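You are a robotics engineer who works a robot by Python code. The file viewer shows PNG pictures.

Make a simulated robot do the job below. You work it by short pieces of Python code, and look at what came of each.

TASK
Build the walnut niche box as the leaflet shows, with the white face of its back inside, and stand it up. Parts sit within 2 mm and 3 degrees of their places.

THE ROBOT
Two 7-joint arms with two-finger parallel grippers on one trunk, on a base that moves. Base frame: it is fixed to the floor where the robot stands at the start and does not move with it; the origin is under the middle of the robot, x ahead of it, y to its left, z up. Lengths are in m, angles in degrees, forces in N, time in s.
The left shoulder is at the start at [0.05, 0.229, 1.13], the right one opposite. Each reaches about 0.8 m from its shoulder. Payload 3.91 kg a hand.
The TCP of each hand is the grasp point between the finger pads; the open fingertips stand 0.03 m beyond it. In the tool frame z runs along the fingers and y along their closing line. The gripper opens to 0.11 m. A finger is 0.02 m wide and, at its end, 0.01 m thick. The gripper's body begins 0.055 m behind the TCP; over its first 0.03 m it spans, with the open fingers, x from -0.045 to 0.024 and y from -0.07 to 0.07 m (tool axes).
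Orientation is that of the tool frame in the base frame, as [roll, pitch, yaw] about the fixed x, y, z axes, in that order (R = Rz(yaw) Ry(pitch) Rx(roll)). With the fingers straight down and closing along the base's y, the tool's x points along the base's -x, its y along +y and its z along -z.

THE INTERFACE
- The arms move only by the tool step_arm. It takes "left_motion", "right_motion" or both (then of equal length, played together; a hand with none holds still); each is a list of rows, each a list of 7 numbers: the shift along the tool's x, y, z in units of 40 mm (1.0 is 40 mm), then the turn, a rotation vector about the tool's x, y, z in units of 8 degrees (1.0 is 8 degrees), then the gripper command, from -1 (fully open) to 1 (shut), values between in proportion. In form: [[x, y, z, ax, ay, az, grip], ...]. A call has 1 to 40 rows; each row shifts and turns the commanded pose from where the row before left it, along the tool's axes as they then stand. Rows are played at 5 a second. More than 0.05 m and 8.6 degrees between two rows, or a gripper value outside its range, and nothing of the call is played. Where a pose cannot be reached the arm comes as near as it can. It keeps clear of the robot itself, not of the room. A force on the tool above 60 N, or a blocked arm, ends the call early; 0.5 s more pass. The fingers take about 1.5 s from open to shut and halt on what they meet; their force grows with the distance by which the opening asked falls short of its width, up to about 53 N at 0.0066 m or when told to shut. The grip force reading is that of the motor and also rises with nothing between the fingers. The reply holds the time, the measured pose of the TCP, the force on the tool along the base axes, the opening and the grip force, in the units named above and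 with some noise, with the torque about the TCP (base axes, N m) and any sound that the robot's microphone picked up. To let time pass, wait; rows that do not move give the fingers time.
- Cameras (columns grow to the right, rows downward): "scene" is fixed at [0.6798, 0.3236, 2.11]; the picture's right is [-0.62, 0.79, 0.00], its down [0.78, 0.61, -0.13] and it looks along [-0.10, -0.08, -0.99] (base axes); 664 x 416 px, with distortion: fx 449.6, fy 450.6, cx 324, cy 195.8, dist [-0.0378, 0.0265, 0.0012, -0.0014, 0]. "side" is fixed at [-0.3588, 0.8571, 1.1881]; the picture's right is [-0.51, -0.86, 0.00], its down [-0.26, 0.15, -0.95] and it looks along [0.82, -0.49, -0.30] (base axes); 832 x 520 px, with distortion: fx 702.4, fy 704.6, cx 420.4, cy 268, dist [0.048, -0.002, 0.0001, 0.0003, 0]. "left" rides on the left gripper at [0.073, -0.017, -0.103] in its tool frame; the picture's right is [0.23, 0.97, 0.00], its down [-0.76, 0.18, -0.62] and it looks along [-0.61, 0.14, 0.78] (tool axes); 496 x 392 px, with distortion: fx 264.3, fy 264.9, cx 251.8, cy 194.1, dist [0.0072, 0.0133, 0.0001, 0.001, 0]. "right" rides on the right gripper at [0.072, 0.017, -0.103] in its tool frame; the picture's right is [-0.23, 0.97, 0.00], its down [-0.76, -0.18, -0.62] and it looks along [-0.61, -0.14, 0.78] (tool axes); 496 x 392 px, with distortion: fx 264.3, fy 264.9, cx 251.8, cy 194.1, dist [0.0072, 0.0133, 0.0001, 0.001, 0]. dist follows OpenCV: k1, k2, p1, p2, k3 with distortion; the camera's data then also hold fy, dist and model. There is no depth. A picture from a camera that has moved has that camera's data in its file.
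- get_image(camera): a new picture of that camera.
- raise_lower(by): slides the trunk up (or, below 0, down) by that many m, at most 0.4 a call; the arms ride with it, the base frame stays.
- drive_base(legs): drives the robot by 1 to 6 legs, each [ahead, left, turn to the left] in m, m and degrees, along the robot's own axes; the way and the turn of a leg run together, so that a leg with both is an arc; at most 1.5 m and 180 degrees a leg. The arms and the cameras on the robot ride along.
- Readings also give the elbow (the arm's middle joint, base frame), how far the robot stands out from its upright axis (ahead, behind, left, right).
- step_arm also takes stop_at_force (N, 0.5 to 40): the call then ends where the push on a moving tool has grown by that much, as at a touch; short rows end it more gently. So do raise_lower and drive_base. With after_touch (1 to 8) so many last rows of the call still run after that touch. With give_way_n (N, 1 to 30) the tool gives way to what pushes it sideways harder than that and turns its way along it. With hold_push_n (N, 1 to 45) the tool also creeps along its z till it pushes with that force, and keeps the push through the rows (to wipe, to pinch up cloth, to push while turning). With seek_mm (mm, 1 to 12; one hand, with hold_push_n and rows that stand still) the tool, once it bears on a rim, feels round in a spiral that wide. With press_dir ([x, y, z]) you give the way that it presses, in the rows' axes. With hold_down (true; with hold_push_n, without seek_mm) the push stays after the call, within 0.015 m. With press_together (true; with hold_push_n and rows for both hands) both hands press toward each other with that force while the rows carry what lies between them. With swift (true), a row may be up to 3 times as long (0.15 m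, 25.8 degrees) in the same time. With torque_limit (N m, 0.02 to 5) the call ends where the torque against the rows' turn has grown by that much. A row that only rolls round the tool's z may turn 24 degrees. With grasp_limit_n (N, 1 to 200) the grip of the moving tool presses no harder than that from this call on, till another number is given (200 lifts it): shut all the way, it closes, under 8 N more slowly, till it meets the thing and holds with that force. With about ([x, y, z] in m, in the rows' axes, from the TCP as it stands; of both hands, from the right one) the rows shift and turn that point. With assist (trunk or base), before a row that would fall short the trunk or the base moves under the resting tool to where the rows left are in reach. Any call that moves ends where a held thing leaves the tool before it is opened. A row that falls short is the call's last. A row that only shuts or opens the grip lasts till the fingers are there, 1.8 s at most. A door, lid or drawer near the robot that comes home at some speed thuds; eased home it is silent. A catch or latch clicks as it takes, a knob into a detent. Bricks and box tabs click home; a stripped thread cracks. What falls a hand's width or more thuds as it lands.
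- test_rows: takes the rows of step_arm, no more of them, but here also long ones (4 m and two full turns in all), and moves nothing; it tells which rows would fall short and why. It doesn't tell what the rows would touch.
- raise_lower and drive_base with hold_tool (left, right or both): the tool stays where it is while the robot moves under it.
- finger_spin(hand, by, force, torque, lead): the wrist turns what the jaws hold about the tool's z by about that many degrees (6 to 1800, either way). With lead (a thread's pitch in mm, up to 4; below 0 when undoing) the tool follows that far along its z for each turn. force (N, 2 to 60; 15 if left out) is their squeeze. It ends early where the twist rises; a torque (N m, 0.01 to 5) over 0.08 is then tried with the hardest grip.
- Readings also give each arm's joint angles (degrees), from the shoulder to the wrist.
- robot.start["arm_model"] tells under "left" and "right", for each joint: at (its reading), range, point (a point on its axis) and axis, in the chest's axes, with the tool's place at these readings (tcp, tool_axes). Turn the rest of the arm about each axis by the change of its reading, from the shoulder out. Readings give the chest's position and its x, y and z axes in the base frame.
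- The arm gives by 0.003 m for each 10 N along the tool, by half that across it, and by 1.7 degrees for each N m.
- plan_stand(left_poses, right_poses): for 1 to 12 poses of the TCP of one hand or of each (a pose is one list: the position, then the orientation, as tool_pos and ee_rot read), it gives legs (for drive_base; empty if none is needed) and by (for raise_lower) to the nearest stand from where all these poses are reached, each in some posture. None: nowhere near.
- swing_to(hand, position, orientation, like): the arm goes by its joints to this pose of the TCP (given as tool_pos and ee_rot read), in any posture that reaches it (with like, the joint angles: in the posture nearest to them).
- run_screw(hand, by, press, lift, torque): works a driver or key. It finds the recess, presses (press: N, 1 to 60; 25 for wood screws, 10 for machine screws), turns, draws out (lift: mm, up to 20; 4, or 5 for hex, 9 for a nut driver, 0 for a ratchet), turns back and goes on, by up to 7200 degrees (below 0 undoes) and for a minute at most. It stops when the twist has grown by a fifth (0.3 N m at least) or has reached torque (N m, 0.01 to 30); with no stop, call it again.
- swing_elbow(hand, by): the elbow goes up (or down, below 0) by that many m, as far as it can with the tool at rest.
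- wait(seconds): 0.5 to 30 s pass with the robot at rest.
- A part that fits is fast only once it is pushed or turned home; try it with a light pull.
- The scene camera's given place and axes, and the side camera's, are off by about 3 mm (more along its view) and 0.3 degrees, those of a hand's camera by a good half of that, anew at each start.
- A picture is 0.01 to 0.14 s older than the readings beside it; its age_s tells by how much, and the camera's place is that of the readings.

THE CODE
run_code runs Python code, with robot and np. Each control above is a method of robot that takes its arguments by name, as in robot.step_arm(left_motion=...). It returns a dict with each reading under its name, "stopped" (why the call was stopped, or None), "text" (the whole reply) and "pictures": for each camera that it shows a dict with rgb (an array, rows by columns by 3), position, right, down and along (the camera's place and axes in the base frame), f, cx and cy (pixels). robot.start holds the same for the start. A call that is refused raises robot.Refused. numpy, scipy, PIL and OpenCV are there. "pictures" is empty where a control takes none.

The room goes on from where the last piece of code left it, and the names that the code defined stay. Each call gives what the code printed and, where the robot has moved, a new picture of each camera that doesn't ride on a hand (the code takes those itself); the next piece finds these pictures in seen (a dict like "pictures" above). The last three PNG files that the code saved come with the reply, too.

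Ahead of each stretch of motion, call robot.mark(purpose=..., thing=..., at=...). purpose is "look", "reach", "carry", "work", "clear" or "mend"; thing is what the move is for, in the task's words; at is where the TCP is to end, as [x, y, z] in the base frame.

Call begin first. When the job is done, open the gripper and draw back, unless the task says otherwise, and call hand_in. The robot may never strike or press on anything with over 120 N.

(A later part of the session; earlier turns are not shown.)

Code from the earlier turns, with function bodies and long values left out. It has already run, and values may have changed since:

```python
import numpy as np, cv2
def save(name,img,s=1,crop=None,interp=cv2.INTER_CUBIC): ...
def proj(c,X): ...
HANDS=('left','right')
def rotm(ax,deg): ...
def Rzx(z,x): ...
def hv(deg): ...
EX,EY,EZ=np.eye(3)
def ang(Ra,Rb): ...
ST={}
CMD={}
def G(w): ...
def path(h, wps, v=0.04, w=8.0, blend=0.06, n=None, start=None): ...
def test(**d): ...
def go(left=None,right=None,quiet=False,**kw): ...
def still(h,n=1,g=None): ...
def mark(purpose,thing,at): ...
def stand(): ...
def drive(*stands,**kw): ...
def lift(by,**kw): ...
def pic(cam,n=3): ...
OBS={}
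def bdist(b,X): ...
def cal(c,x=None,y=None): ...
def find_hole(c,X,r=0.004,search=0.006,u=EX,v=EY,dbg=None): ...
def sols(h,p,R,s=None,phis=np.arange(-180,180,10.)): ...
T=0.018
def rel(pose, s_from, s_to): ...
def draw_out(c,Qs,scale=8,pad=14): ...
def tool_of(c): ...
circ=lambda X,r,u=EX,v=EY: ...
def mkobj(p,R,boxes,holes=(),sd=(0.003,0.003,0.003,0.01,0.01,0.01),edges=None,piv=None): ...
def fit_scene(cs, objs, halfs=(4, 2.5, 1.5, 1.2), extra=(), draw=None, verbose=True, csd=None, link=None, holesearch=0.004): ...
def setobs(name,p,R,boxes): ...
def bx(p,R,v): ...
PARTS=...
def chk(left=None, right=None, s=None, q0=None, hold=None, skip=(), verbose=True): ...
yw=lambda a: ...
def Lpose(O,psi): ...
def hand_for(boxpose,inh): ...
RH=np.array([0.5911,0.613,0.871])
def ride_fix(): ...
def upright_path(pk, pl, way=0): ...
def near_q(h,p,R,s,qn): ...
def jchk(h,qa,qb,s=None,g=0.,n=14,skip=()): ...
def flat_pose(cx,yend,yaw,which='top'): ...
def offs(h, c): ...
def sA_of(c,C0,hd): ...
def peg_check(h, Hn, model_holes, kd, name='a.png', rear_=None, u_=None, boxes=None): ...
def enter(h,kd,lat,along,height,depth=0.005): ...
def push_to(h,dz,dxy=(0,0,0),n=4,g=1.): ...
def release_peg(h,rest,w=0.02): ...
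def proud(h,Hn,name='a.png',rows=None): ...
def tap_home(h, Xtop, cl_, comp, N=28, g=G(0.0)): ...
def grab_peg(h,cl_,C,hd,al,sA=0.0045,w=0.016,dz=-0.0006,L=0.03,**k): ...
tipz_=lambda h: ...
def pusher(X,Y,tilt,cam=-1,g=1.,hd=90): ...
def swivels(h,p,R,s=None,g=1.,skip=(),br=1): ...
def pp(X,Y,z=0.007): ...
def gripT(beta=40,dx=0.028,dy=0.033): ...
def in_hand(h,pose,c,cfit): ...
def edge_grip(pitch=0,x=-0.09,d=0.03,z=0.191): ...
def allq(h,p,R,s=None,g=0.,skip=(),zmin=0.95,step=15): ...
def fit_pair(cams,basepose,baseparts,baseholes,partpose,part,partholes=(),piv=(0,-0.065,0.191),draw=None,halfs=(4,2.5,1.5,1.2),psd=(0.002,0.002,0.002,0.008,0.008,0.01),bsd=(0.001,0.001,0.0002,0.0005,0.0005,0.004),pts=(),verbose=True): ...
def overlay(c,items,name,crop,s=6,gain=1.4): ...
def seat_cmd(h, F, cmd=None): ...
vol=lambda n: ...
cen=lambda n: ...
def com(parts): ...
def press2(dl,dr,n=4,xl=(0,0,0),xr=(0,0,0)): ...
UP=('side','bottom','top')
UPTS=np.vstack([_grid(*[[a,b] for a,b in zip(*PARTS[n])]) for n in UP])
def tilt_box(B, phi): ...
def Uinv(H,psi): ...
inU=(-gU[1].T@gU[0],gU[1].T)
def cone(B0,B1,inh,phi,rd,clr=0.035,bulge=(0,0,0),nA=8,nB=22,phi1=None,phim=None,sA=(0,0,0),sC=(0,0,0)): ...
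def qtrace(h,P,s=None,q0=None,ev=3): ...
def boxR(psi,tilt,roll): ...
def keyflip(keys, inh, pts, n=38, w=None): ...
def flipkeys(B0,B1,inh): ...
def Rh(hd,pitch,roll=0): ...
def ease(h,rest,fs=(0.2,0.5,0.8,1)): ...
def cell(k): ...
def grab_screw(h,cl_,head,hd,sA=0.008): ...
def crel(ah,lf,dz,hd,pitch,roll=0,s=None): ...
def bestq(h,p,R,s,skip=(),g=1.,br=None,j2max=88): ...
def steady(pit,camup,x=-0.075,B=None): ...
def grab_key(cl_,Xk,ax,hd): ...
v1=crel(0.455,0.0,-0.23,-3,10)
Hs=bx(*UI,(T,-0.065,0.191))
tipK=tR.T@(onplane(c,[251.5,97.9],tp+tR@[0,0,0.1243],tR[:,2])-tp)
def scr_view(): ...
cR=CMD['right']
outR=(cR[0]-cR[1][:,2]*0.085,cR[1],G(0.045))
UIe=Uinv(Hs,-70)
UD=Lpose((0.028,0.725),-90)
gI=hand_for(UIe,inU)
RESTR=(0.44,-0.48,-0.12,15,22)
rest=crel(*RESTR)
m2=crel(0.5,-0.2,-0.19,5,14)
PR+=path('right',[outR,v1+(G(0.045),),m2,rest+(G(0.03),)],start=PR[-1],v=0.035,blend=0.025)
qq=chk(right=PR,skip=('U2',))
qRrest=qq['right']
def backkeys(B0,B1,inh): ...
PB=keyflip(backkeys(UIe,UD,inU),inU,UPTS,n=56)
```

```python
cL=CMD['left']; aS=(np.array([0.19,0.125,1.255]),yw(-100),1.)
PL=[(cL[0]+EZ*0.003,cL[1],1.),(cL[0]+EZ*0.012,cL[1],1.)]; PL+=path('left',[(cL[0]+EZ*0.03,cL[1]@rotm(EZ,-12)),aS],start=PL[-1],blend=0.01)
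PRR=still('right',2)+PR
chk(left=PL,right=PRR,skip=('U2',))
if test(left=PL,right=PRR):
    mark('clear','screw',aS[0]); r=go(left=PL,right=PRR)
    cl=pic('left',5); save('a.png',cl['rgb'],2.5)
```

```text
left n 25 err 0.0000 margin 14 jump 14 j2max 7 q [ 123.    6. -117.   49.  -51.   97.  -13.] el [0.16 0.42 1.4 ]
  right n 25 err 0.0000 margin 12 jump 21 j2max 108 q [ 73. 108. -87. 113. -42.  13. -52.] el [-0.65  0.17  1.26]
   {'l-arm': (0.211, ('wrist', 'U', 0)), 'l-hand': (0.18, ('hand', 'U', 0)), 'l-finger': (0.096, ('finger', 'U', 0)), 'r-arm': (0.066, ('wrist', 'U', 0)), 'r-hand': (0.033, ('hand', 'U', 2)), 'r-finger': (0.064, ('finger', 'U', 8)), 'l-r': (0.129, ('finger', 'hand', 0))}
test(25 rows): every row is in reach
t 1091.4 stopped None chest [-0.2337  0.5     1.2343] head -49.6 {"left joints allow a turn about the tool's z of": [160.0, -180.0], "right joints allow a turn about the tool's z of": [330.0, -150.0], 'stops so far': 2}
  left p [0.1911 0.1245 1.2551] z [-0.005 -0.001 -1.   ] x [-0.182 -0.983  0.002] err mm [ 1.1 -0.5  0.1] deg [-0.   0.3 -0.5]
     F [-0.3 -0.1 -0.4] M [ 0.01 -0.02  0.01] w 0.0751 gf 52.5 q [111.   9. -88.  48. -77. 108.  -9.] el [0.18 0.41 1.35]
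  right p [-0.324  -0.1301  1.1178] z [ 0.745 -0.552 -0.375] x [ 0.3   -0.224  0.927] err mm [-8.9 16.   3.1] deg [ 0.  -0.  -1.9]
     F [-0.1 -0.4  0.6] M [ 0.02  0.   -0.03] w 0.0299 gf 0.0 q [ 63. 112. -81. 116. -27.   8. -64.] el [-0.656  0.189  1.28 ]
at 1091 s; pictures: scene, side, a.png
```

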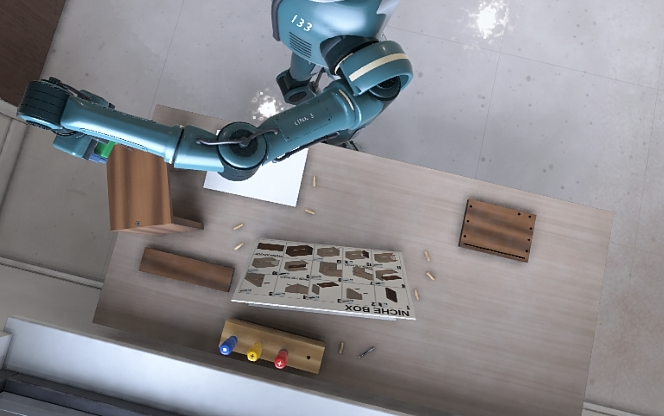

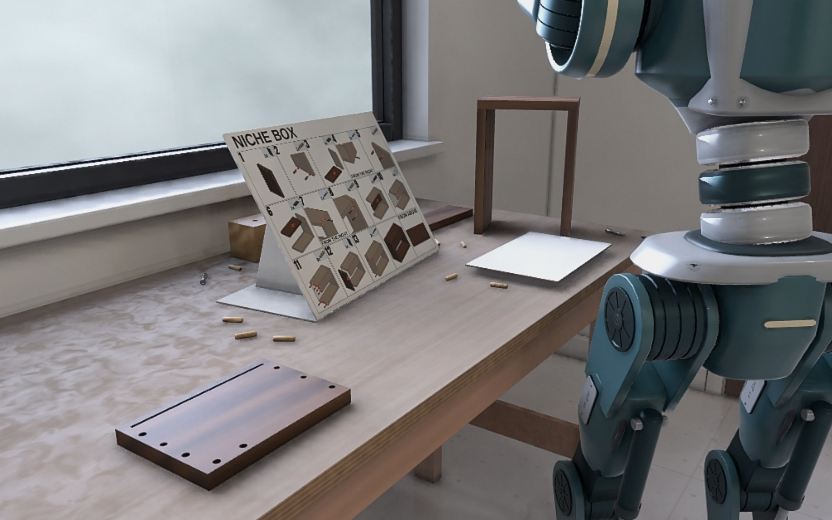

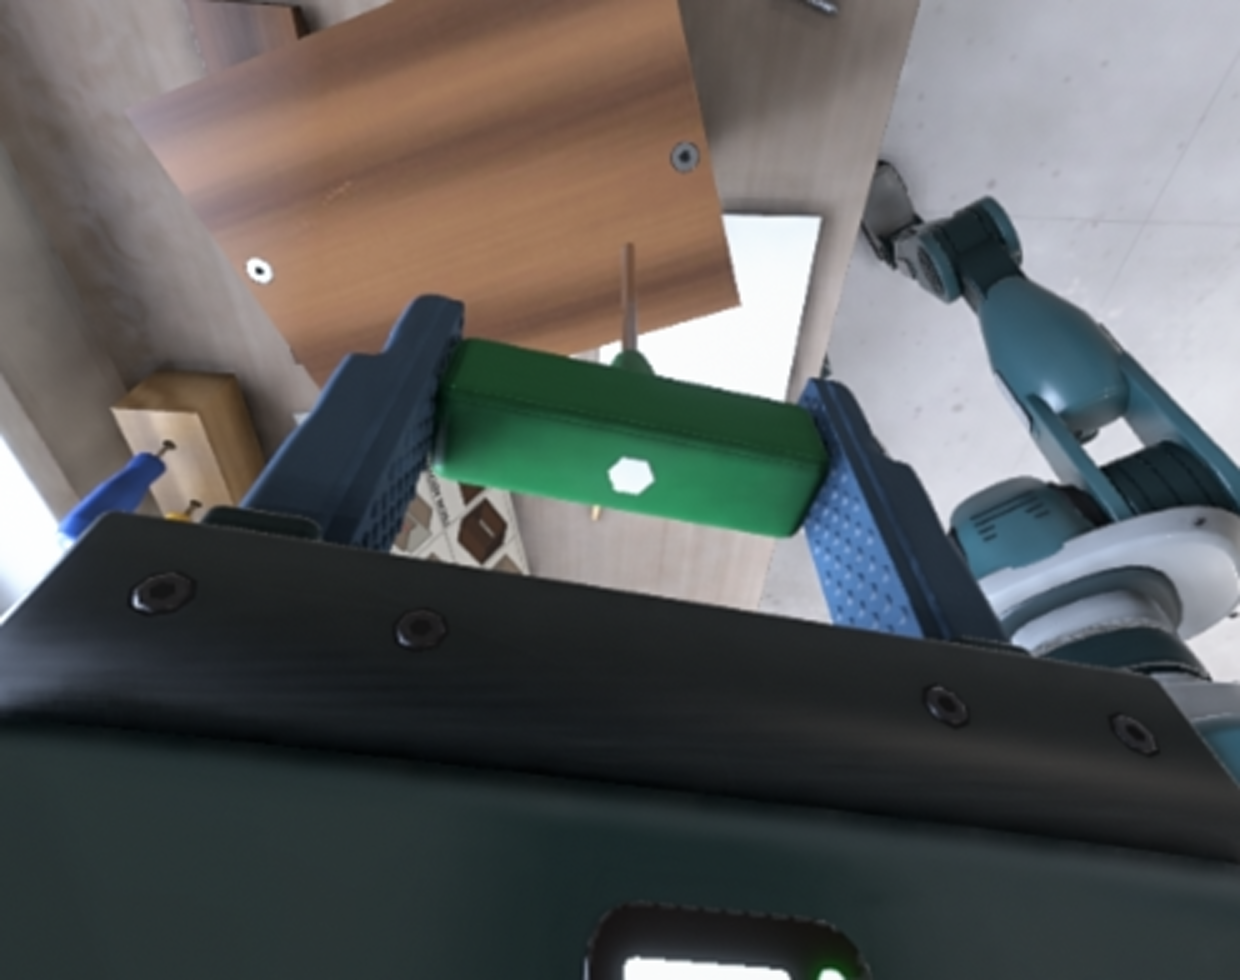

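```python
CMD['right']=(ST['right']['p'].copy(),ST['right']['R'].copy(),CMD['right'][2])
_go=go
def go(left=None,right=None,quiet=False,**kw):
    r=_go(left=left,right=right,quiet=quiet,**kw)
    if r['stopped']:
        for h in HANDS: CMD[h]=(ST[h]['p'].copy(),ST[h]['R'].copy(),CMD[h][2])
    return r
mark('carry','hex key',RH+EZ*0.06); r=drive((-0.230,0.575,-68),hold_tool='left'); ride_fix()
```

```text
t 1094.6 stopped None chest [-0.2298  0.5748  1.2346] head -67.7 {'stops so far': 2}
  left p [0.1927 0.1268 1.2546] z [-0.002 -0.003 -1.   ] x [-0.17  -0.985  0.003] err mm [ 2.7  1.8 -0.4] deg [-0.2  0.1  0.2]
     F [-0.4  0.6 -0.9] M [ 0.   -0.02 -0.04] w 0.0751 gf 53.1 q [112.  25. -90.  52. -80. 109.  -3.] el [0.208 0.408 1.342]
  right p [-0.5121  0.0046  1.1155] z [ 0.536 -0.756 -0.375] x [ 0.216 -0.306  0.927] err mm [-0.8  0.7 -2.4] deg [-0.  0. -0.]
     F [ 0.3 -0.  -0.3] M [-0.03 -0.03  0.01] w 0.0299 gf 0.1 q [ 63. 112. -81. 116. -27.   8. -64.] el [-0.727  0.409  1.28 ]
at 1095 s; pictures: scene, side
```

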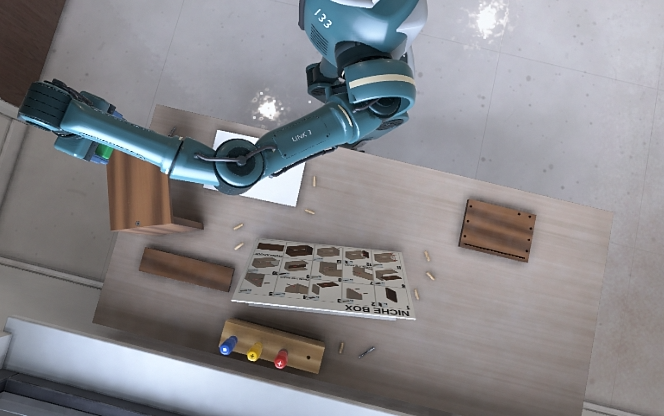

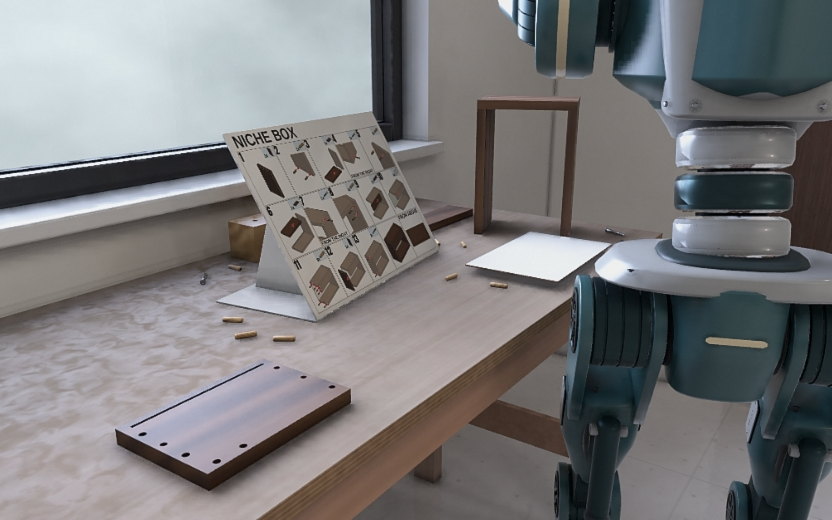

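```python
Rr=yw(-90); aK=(RH+EZ*0.014-Rr@tipK+[-0.001,0.0005,0],Rr,1.)
w=[(np.array([0.36,0.18,1.245]),yw(-97)),(np.array([0.53,0.38,1.20]),yw(-93)),(np.array([0.568,0.595,1.12]),yw(-91)),(aK[0]+[-0.003,0,0.03],Rr),aK]
PL=path('left',w,blend=0.06,v=0.04)
tips=np.array([p[0]+p[1]@tipK for p in PL]); print([(round(bdist(OBS[o],tips).min(),3),o) for o in ('drivers','leaflet','rack','U')])
chk(left=PL)
if test(left=PL):
    mark('carry','hex key',aK[0]); go(left=PL+[PL[-1]]*2)
    cl=pic('left',4); c=cal(cl); tp,tR=tool_of(c); tip=tp+tR@tipK; print(tip,CMD['left'][0]+CMD['left'][1]@tipK)
    Xh,r_,ct=find_hole(c,RH,r=0.0055,search=0.005); print(Xh,r_,ct)
    save('a.png',draw_out(c,[proj(c,circ(tip,0.002)),proj(c,circ(np.r_[tip[:2],0.871],0.0055))],scale=16,pad=16))
```

```text
[(np.float64(0.015), 'drivers'), (np.float64(0.06), 'leaflet'), (np.float64(0.013), 'rack'), (np.float64(0.038), 'U')]
  left n 21 err 0.0000 margin 12 jump 19 j2max 88 q [ 100.   85. -114.   38.  -79.   83.  -71.] el [0.3  0.69 1.23]
  right n 21 err 0.0000 margin 27 jump 0 j2max 112 q [ 63. 112. -81. 117. -27.   8. -64.] el [-0.73  0.41  1.28]
   {'l-arm': (0.098, ('fore', 'leaflet', 20)), 'l-hand': (0.067, ('hand', 'drivers', 20)), 'l-finger': (0.034, ('finger', 'drivers', 19)), 'r-arm': (0.541, ('upper', 'table', 0)), 'r-hand': (0.582, ('hand', 'table', 20)), 'r-finger': (0.562, ('finger', 'table', 20)), 'l-r': (0.328, ('upper', 'upper', 0))}
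test(21 rows): every row is in reach
t 1099.2 stopped None chest [-0.2304  0.5775  1.2351] head -67.7 {'left_mean force': [0.11, -0.03, -1.61], 'right_mean force': [0.21, -0.04, -0.27], "left joints allow a turn about the tool's z of": [100.0, -240.0], 'stops so far': 2}
  left p [0.5902 0.6123 1.0078] z [ 0.003  0.    -1.   ] x [ 0.002 -1.     0.   ] err mm [-0.1  0.9 -1.5] deg [ 0.  -0.2  0.1]
     F [ 0.  -0.1 -1. ] M [-0.01 -0.03  0.03] w 0.0751 gf 52.5 q [  92.   86. -104.   38.  -80.   83.  -70.] el [0.302 0.693 1.231]
[0.5909 0.6156 0.8833] [0.5901 0.6135 0.885 ]
[0.5911 0.6139 0.871 ] 0.005029826 88.76906
at 1099 s; pictures: scene, side, a.png
```

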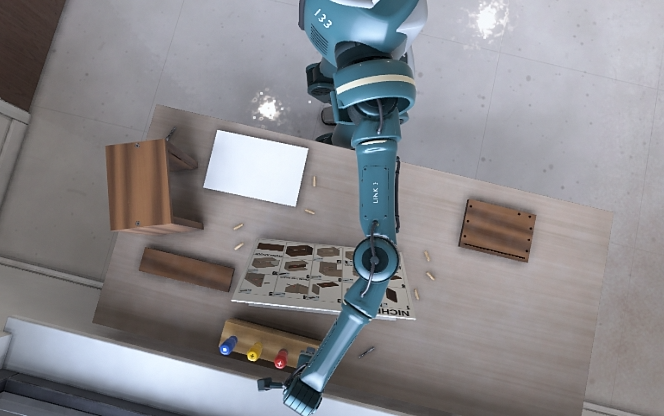

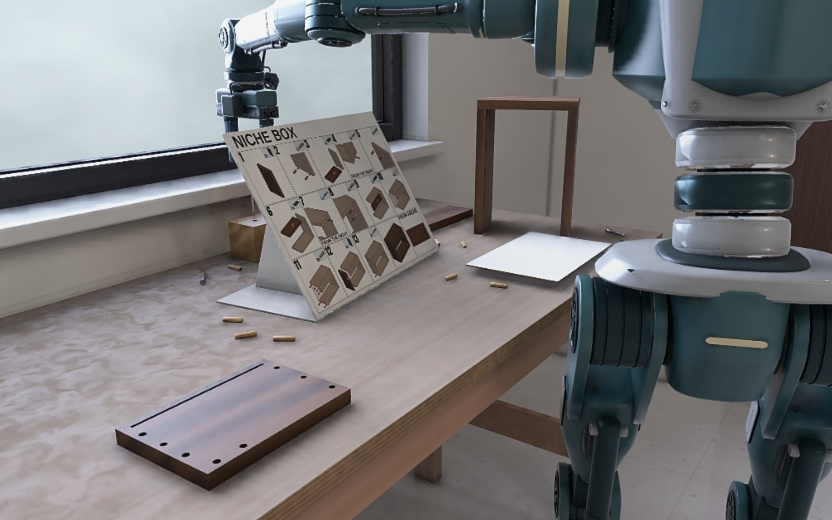

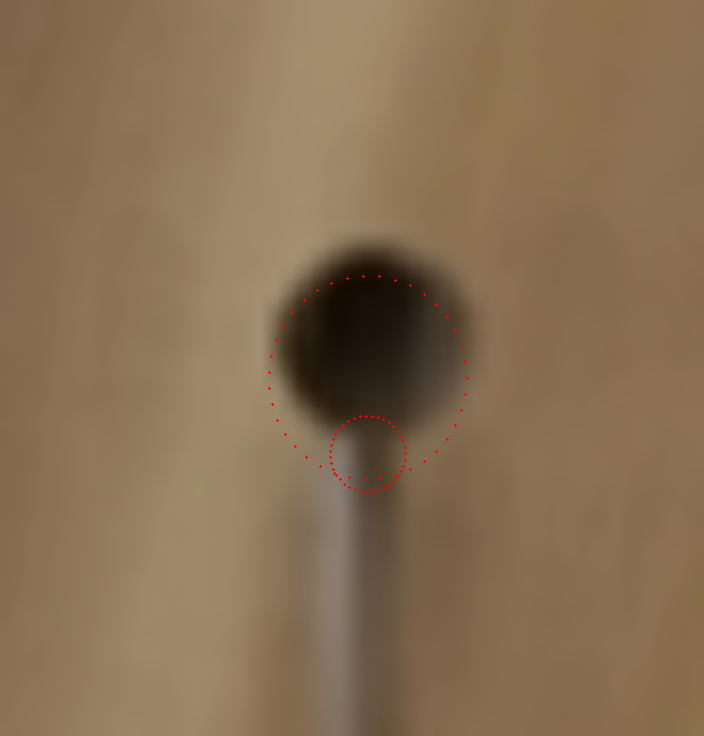

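```python
c0=CMD['left']; p0=c0[0]+[0.0003,-0.0010,0]
PL=[(p0-EZ*d_,c0[1],1.) for d_ in (0.004,0.012,0.022,0.034,0.046,0.058,0.067,0.073,0.076)]
mark('carry','hex key',PL[-1][0]); r=go(left=PL+[PL[-1]],stop_at_force=6)
cl=pic('left',3); save('a.png',cl['rgb'],2)
```

```text
t 1100.7 stopped stopped in row 3 (left hand): the force on the tool changed by as much as was asked; the commanded pose now lies on the row's line, as far along as the tool got chest [-0.2306  0.5773  1.2349] head -67.7 {"left joints allow a turn about the tool's z of": [100.0, -240.0], 'stops so far': 2, 'stopped in row 3 (left hand)': "the force on the tool changed by as much as was asked; the commanded pose now lies on the row's line, as far along as the tool got"}
  left p [0.5912 0.6118 0.9934] z [ 0.003  0.    -1.   ] x [ 0.002 -1.     0.   ] err mm [0. 0. 0.] deg [0. 0. 0.]
     F [0.1 0.6 1.7] M [-0.01 -0.05  0.02] w 0.0751 gf 52.8 q [  89.   85. -105.   36.  -77.   80.  -71.] el [0.305 0.69  1.229]
at 1101 s; pictures: scene, side, a.png
```

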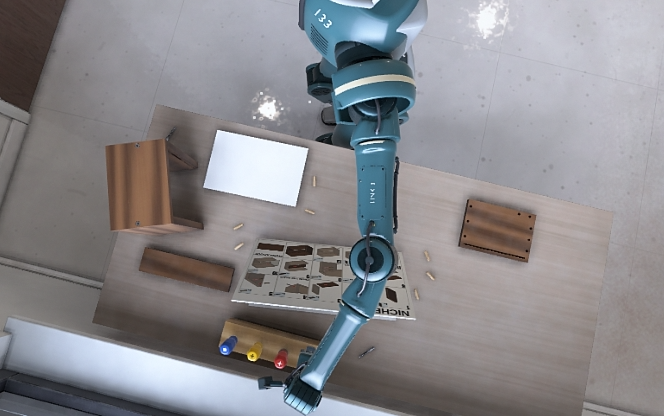

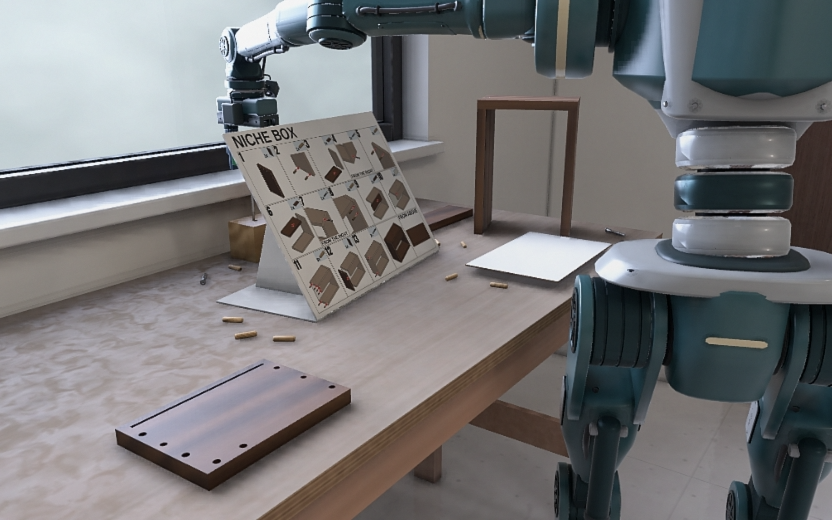

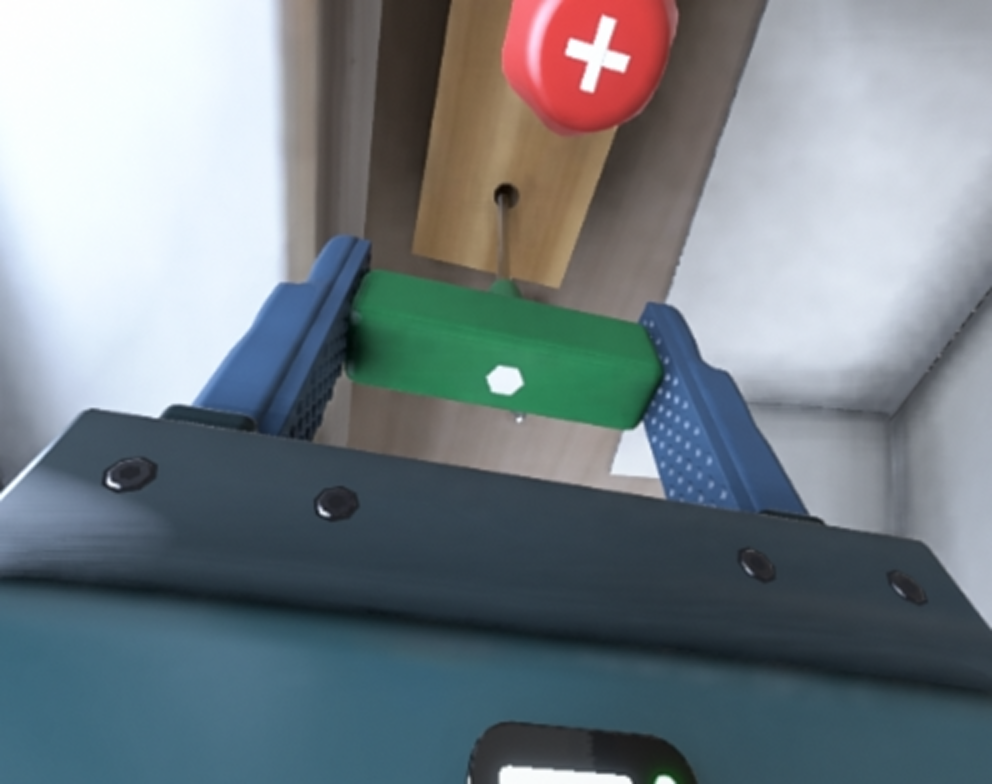

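```python
cl=pic('left',8); c=cal(cl); tp,tR=tool_of(c); tip=tp+tR@tipK; print(tip,proj(c,tip))
save('a.png',draw_out(c,[proj(c,circ(tip,0.002)),proj(c,circ(np.r_[tip[:2],0.871],0.0055))],scale=24,pad=10)); cd=pic('side',8); save('b.png',cd['rgb']*1.3,20,crop=(232,195,275,235)); print(proj(cal(cd),np.array([RH,tip])))
```

```text
[0.5916 0.6149 0.868 ] [251.5  97.9]
[[255.0965 219.6042]
 [254.3003 221.3219]]
at 1101 s; pictures: a.png, b.png
```

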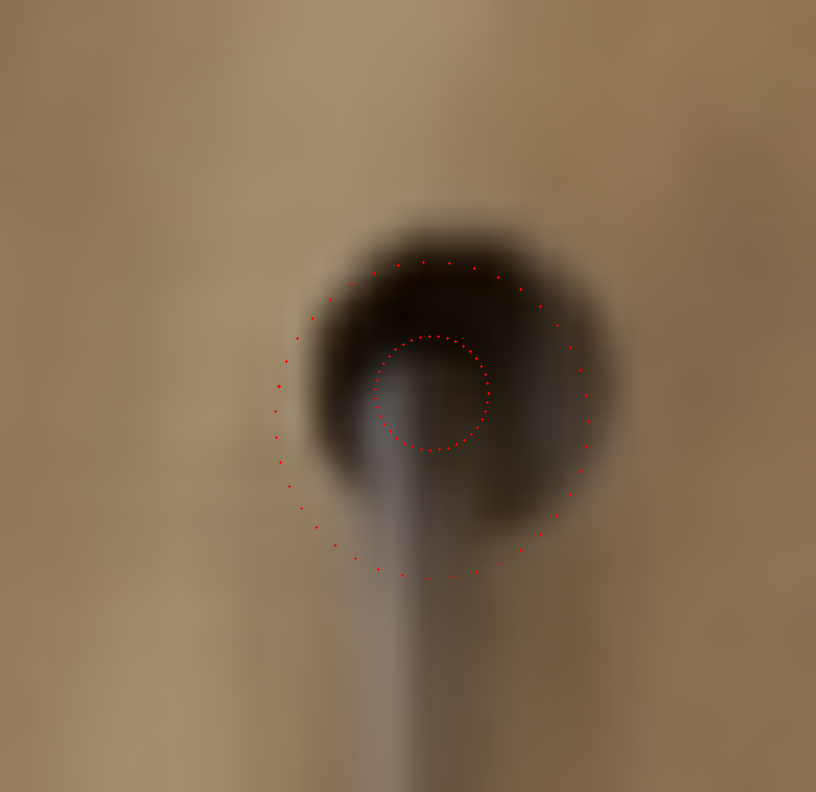

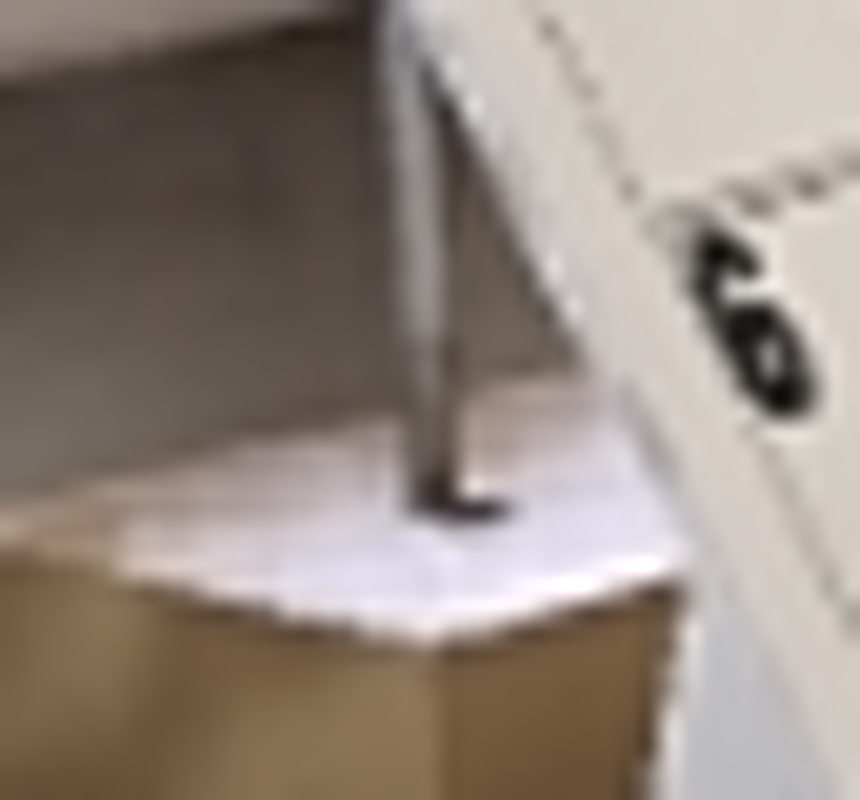

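```python
c0=CMD['left']; p0=c0[0]+[-0.0016,-0.002,0]
PL=[(0.5*(c0[0]+p0)+EZ*0.002,c0[1],1.),(p0+EZ*0.002,c0[1],1.)]+[(p0-EZ*d_,c0[1],1.) for d_ in (0.002,0.008,0.02,0.032,0.044,0.053,0.059,0.061)]
mark('mend','hex key',PL[-1][0]); r=go(left=PL+[PL[-1]],stop_at_force=6)
cl=pic('left',3); save('a.png',cl['rgb'],2)
```

```text
t 1104.2 stopped None chest [-0.2304  0.5773  1.2351] head -67.7 {"left joints allow a turn about the tool's z of": [90.0, -250.0], 'stops so far': 2}
  left p [0.5905 0.6101 0.9339] z [ 0.002  0.    -1.   ] x [ 0.004 -1.     0.   ] err mm [0.9 0.3 1.5] deg [-0.   0.1  0.1]
     F [0.7 0.6 0.9] M [-0.03 -0.02  0.03] w 0.0751 gf 53.0 q [  75.   80. -108.   31.  -62.   71.  -75.] el [0.307 0.668 1.21 ]
at 1104 s; pictures: scene, side, a.png
```

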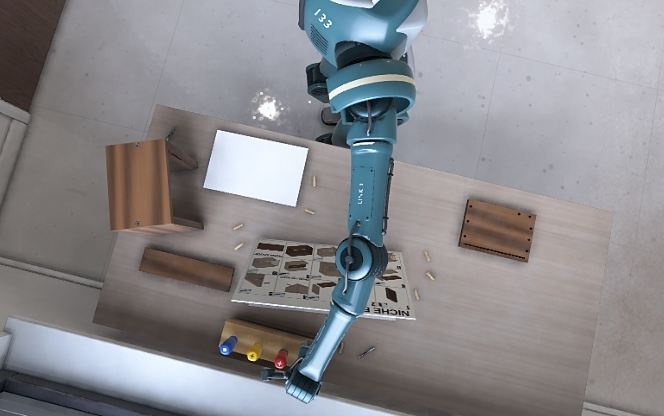

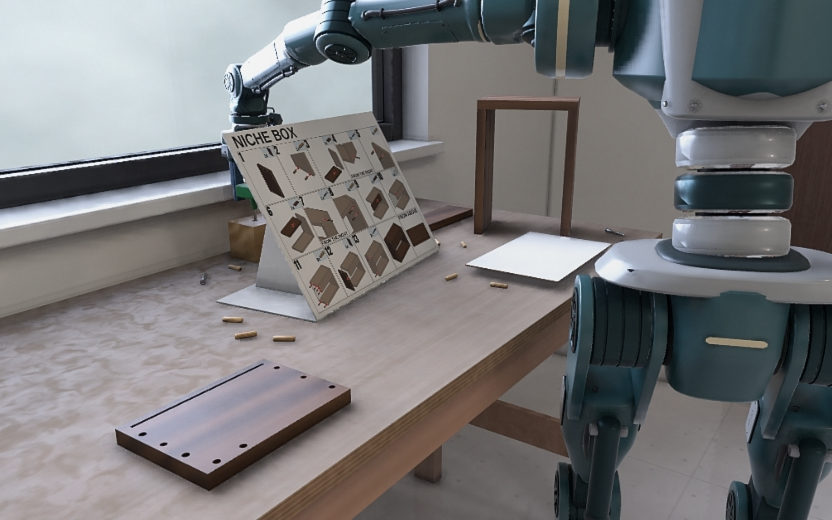

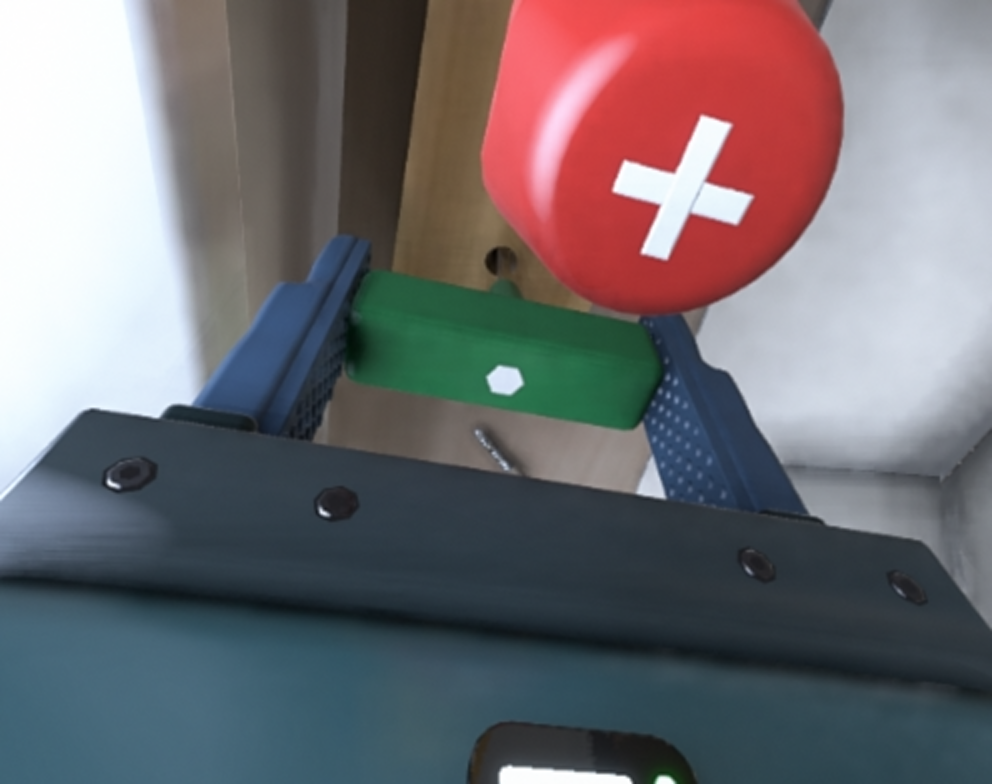

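```python
c0=CMD['left']; p0=c0[0]+[0,-0.0015,0.001]
P0=[(p0,c0[1],1.),(p0,c0[1],G(0.085)),(p0+EZ*0.002,c0[1],G(0.088))]
car=crel(0.5,0.33,0.02,-22,75)+(G(0.05),); print(car[0])
w=[(p0+EZ*0.06,c0[1],G(0.088)),(np.array([0.57,0.595,1.11]),yw(-90),G(0.08)),(np.array([0.52,0.40,1.19]),yw(-90),G(0.06)),car]
PL=P0+path('left',w,start=P0[-1],blend=0.05,v=0.04)
q=chk(left=PL)
sF=(-0.30,0.42,-5)
for f_ in (0.25,0.5,0.75,1):
    s=tuple(np.array(stand())*(1-f_)+np.array(sF)*f_)+(ST['chest'][2],); print(rel(car,None,s)[0],rel(CMD['right'],None,s)[0])
if test(left=PL):
    mark('clear','hex key',car[0]); r=go(left=PL)
```

```text
[0.2644 0.2395 1.2551]
  left n 22 err 0.0000 margin 10 jump 11 j2max 88 q [ 127.   57. -105.   88.  -73.   92.    8.] el [0.29 0.57 1.34]
  right n 22 err 0.0000 margin 27 jump 1 j2max 112 q [ 63. 112. -80. 117. -27.   8. -64.] el [-0.73  0.41  1.28]
   {'l-arm': (0.03, ('wrist', 'drivers', 1)), 'l-hand': (0.017, ('hand', 'drivers', 0)), 'l-finger': (0.009, ('finger', 'sill', 2)), 'r-arm': (0.542, ('upper', 'table', 0)), 'r-hand': (0.581, ('hand', 'table', 0)), 'r-finger': (0.561, ('finger', 'table', 0)), 'l-r': (0.328, ('upper', 'upper', 0))}
[0.3199 0.3466 1.2551] [-0.363  -0.0897  1.1169]
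[0.3331 0.4679 1.2551] [-0.2064 -0.1368  1.1169]
[0.3017 0.5914 1.2551] [-0.0542 -0.1366  1.1169]
[0.2269 0.7052 1.2551] [ 0.081  -0.0919  1.1169]
test(22 rows): every row is in reach
t 1109.2 stopped None chest [-0.2303  0.5772  1.2347] head -67.7 {"left joints allow a turn about the tool's z of": [180.0, -160.0], 'stops so far': 2}
  left p [0.2637 0.2393 1.2554] z [-0.005 -0.257 -0.966] x [ 0.009 -0.966  0.257] err mm [-0.7 -0.2  0.3] deg [0.1 0.4 0.2]
     F [ 0.2 -0.3 -0.7] M [ 0.01 -0.03 -0.01] w 0.0502 gf 0.0 q [110.  58. -81.  88. -82. 102.  11.] el [0.299 0.555 1.303]
at 1109 s; pictures: scene, side
```

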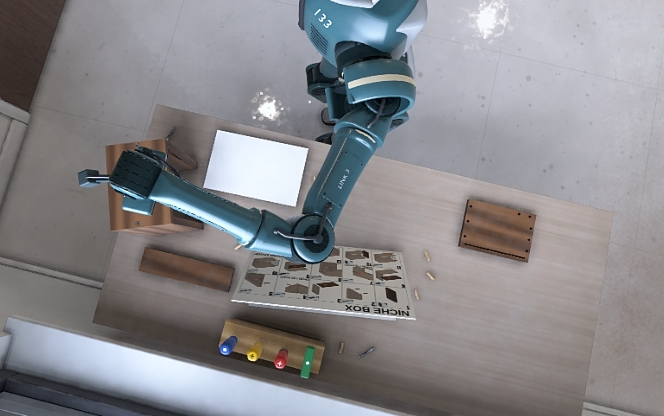

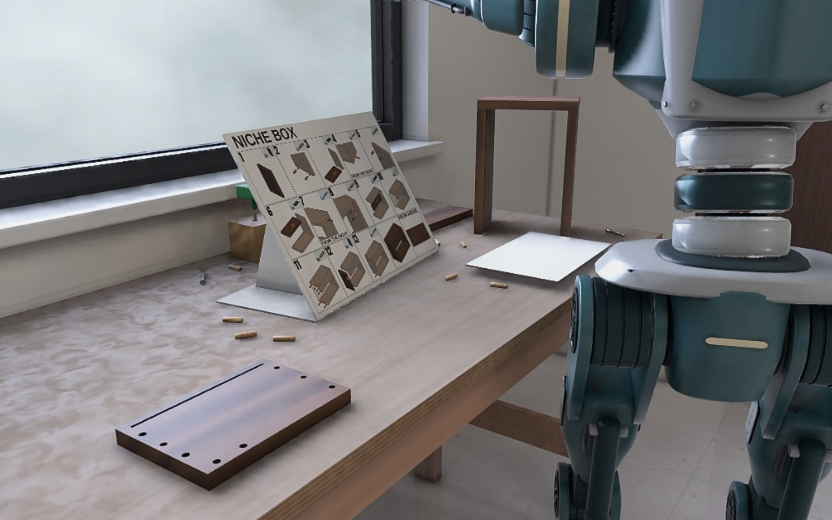

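```python
mark('reach','box',gI[0]); r=drive(sF)
if not r['stopped']:
    lift(1.125-ST['chest'][2]); ride_fix()
    cd=pic('side',4); cs=pic('scene',4); cr=pic('right')
    Um=mkobj(*Uinv(Hs,-69),[PARTS[n] for n in UP],piv=(T,-0.065,0.191),sd=(0.003,0.003,0.0003,0.001,0.001,0.03))
    FU,cc=fit_scene([cr,cd,cs],{'U':Um},halfs=(8,5,3,2,1.5),draw=[None,'a.png','b.png']); UI=FU['U']; print(bx(*UI,(T,-0.065,0.191)),np.degrees(np.arctan2(-UI[1][1,1],-UI[1][0,1])))
```

```text
t 1112.3 stopped None chest [-0.2976  0.4196  1.2346] head -4.8 {'stops so far': 2}
  left p [0.227  0.7064 1.2561] z [ 0.227 -0.125 -0.966] x [ 0.865 -0.431  0.259] err mm [-1.  -0.5  1.3] deg [-0.5  0.2  0.1]
     F [ 0.6  0.8 -0.1] M [ 0.02  0.01 -0.01] w 0.0502 gf 0.1 q [110.  57. -80.  87. -82. 102.  11.] el [-0.04   0.879  1.3  ]
  right p [ 0.084  -0.0912  1.1176] z [ 0.917  0.134 -0.375] x [0.371 0.054 0.927] err mm [-1.4 -0.3  0.9] deg [ 0. -0.  0.]
     F [-0.3  0.  -0.7] M [0.   0.   0.01] w 0.0299 gf 0.2 q [ 63. 112. -80. 116. -27.   8. -64.] el [-0.376 -0.101  1.283]
t 1114.3 stopped None chest [-0.2984  0.419   1.1269] head -4.8 {'stops so far': 2}
  left p [0.2272 0.7055 1.1472] z [ 0.228 -0.123 -0.966] x [ 0.865 -0.431  0.259] err mm [ 0.1 -0.8 -0.1] deg [-0.4  0.2  0.2]
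     F [ 0.2 -0.3  0.1] M [-0.03  0.    0.01] w 0.0502 gf 0.0 q [110.  58. -80.  88. -82. 102.  11.] el [-0.041  0.881  1.19 ]
  right p [ 0.0842 -0.0909  1.007 ] z [ 0.917  0.134 -0.375] x [0.371 0.054 0.927] err mm [-0.4  0.5 -2.1] deg [ 0. -0.  0.]
     F [ 0.9 -0.7 -1.2] M [ 0.01 -0.02 -0.01] w 0.0299 gf 0.0 q [ 64. 112. -81. 116. -28.   8. -63.] el [-0.375 -0.101  1.172]
U moved [-0.7  0.4 -0.2] [ 0.03 -0.   -0.85] sd [0.6 0.6 0.3] [0.05 0.04 0.06]
 cams [('right', [-0.2, -0.8, 1.4]), ('side', [-0.1, 0.2, -0.6]), ('scene', [0.4, 0.9, 0.9])]
 fits [('right', 'U', 60, 0.6), ('side', 'U', 41, 0.4), ('scene', 'U', 44, 0.9)]
[0.1703 0.1108 1.082 ] -69.84906300936042
at 1114 s; pictures: scene, side, a.png, b.png
```

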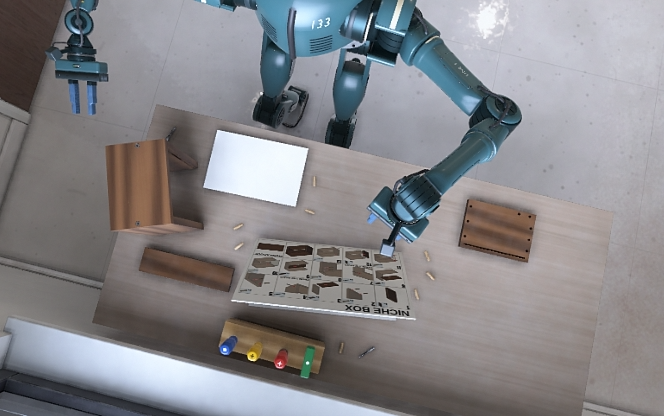

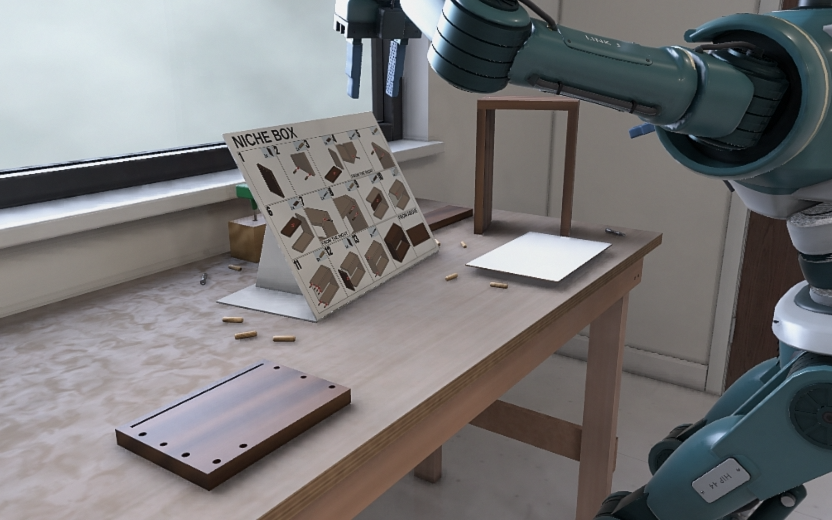

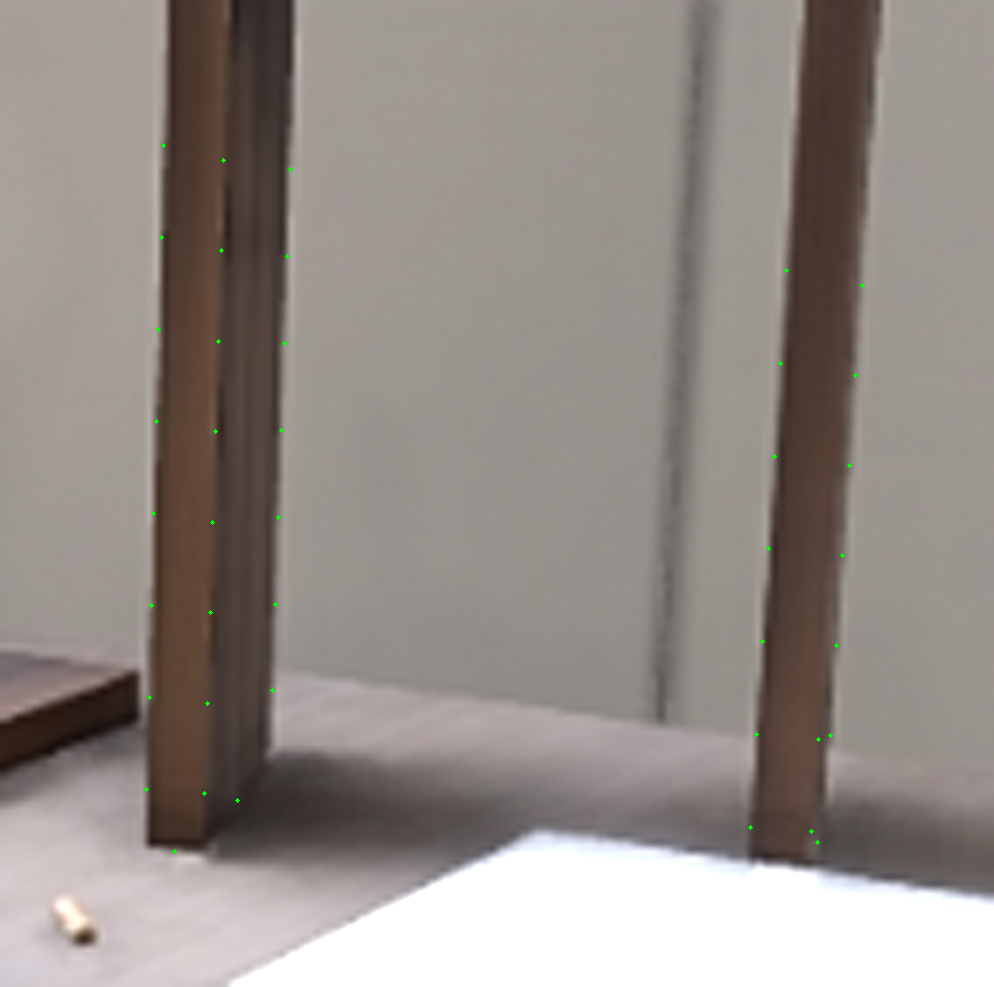

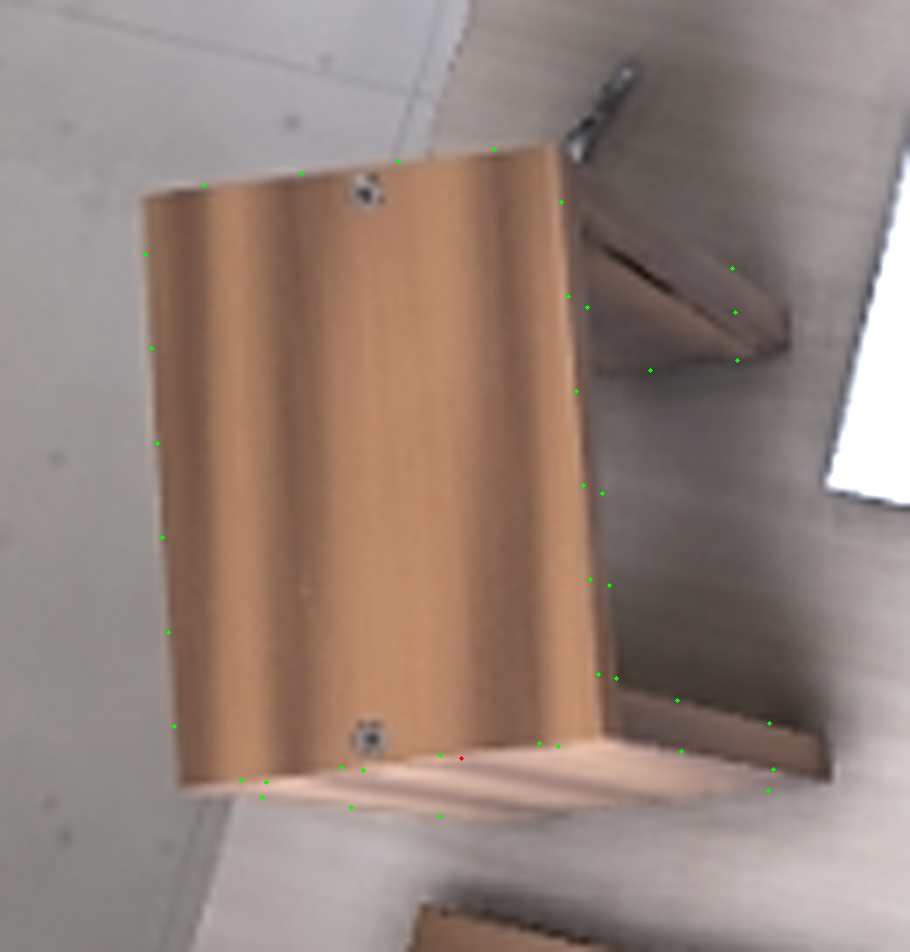

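```python
UI=Uinv(bx(*UI,(T,-0.065,0.191)),-69.85); setobs('U',*UI,[PARTS[n] for n in UP])
UD=Lpose((0.028,0.745),-90); gI=hand_for(UI,inU); preI=(gI[0]-gI[1][:,2]*0.085+EZ*0.012,gI[1],G(0.048))
def ori(hd,pitch,roll):
    a=np.radians(pitch); return Rzx(hv(hd)*np.cos(a)-EZ*np.sin(a),hv(hd)*np.sin(a)+EZ*np.cos(a))@rotm(EZ,roll)
w=[(np.array([0.2,0.55,1.11]),ori(-55,62,-50)),(np.array([0.16,0.40,1.06]),ori(-75,38,-130)),(np.array([0.125,0.28,1.0]),ori(-76,8,-175)),preI]
PL=path('left',w,v=0.04,blend=0.05)
PA=path('left',[(gI[0]-gI[1][:,2]*0.02,gI[1],G(0.042)),gI+(G(0.032),)],start=preI,v=0.022,blend=0.01)
PB=keyflip(backkeys(UI,UD,inU),inU,UPTS,n=54); print(max(ang(a[1],b[1]) for a,b in zip(PB,PB[1:])))
q=chk(left=PL+PA,skip=()); qtrace('left',PL+PA)
chk(left=PB,q0=q,hold=('left',inU,UP),skip=('U','U1','U2'))
test(left=PL+PA); test(left=PL+PA+PB)
```

```text
7.301179214541367
  left n 28 err 0.0000 margin 13 jump 23 j2max 57 q [  33.  -10.  -50.   79. -109.   14.  131.] el [-0.06  0.56  0.88]
  right n 28 err 0.0000 margin 27 jump 1 j2max 111 q [ 63. 111. -81. 117. -28.   8. -63.] el [-0.38 -0.1   1.17]
   {'l-arm': (0.032, ('upper', 'table', 18)), 'l-hand': (0.016, ('hand', 'U2', 27)), 'l-finger': (0.007, ('finger', 'U2', 27)), 'r-arm': (0.22, ('wrist', 'U', 0)), 'r-hand': (0.169, ('hand', 'U', 27)), 'r-finger': (0.135, ('finger', 'U2', 0)), 'l-r': (0.169, ('finger', 'finger', 27))}
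    0 [0.224 0.687 1.143] pitch 74 [113.  57. -86.  90. -79.  98.  16.] 0.000 [-0.04  0.88  1.2 ]
    3 [0.204 0.576 1.116] pitch 65 [109.  54. -85. 101. -75.  82.  47.] 0.000 [-0.02  0.86  1.19]
    6 [0.189 0.51  1.097] pitch 58 [105.  50. -85. 105. -73.  71.  72.] 0.000 [-0.01  0.85  1.18]
    9 [0.176 0.459 1.08 ] pitch 49 [100.  48. -85. 108. -73.  59.  95.] 0.000 [0.01 0.84 1.17]
    12 [0.162 0.407 1.062] pitch 39 [ 96.  45. -87. 113. -80.  45. 123.] 0.000 [0.02 0.83 1.15]
    15 [0.147 0.355 1.037] pitch 27 [ 88.  41. -88. 114. -90.  28. 148.] 0.000 [0.03 0.81 1.12]
    18 [0.131 0.302 1.011] pitch 13 [  35.   16.  -41.  114. -118.   52.  152.] 0.000 [-0.04  0.7   0.89]
    21 [0.13  0.232 0.98 ] pitch -5 [  17.   -5.  -36.  103. -121.   36.  135.] 0.000 [-0.13  0.6   0.84]
    24 [0.142 0.188 0.973] pitch -8 [  21.   -8.  -41.   92. -115.   25.  129.] 0.000 [-0.11  0.58  0.85]
    27 [0.16  0.139 0.974] pitch -8 [  33.  -10.  -50.   79. -109.   14.  131.] 0.000 [-0.06  0.56  0.88]
  left n 54 err 0.0000 margin 10 jump 9 j2max 67 q [  49.   59.  -59.   59.  -22.   86. -105.] el [-0.07  0.89  1.02]
  right n 54 err 0.0000 margin 27 jump 0 j2max 111 q [ 63. 111. -81. 117. -28.   8. -63.] el [-0.38 -0.1   1.17]
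   {'l-arm': (0.035, ('upper', 'table', 0)), 'l-hand': (0.019, ('hand', 'leaflet', 53)), 'l-finger': (0.073, ('finger', 'leaflet', 53)), 'r-arm': (0.231, ('wrist', 'table', 0)), 'r-hand': (0.2, ('hand', 'table', 53)), 'r-finger': (0.196, ('finger', 'table', 0)), 'l-r': (0.173, ('finger', 'finger', 3)), 'load-table': (0.001, ('side', 'table', 53)), 'load-obs': (0.013, ('top', 'back', 1)), 'load-trunk': (0.112, ('side', 32)), 'load-l': (0.049, ('top', 'wrist', 53)), 'load-r': (0.102, ('side', 'finger', 9))}
test(28 rows): every row is in reach
test(82 rows): every row is in reach
at 1114 s; pictures: scene, side
```

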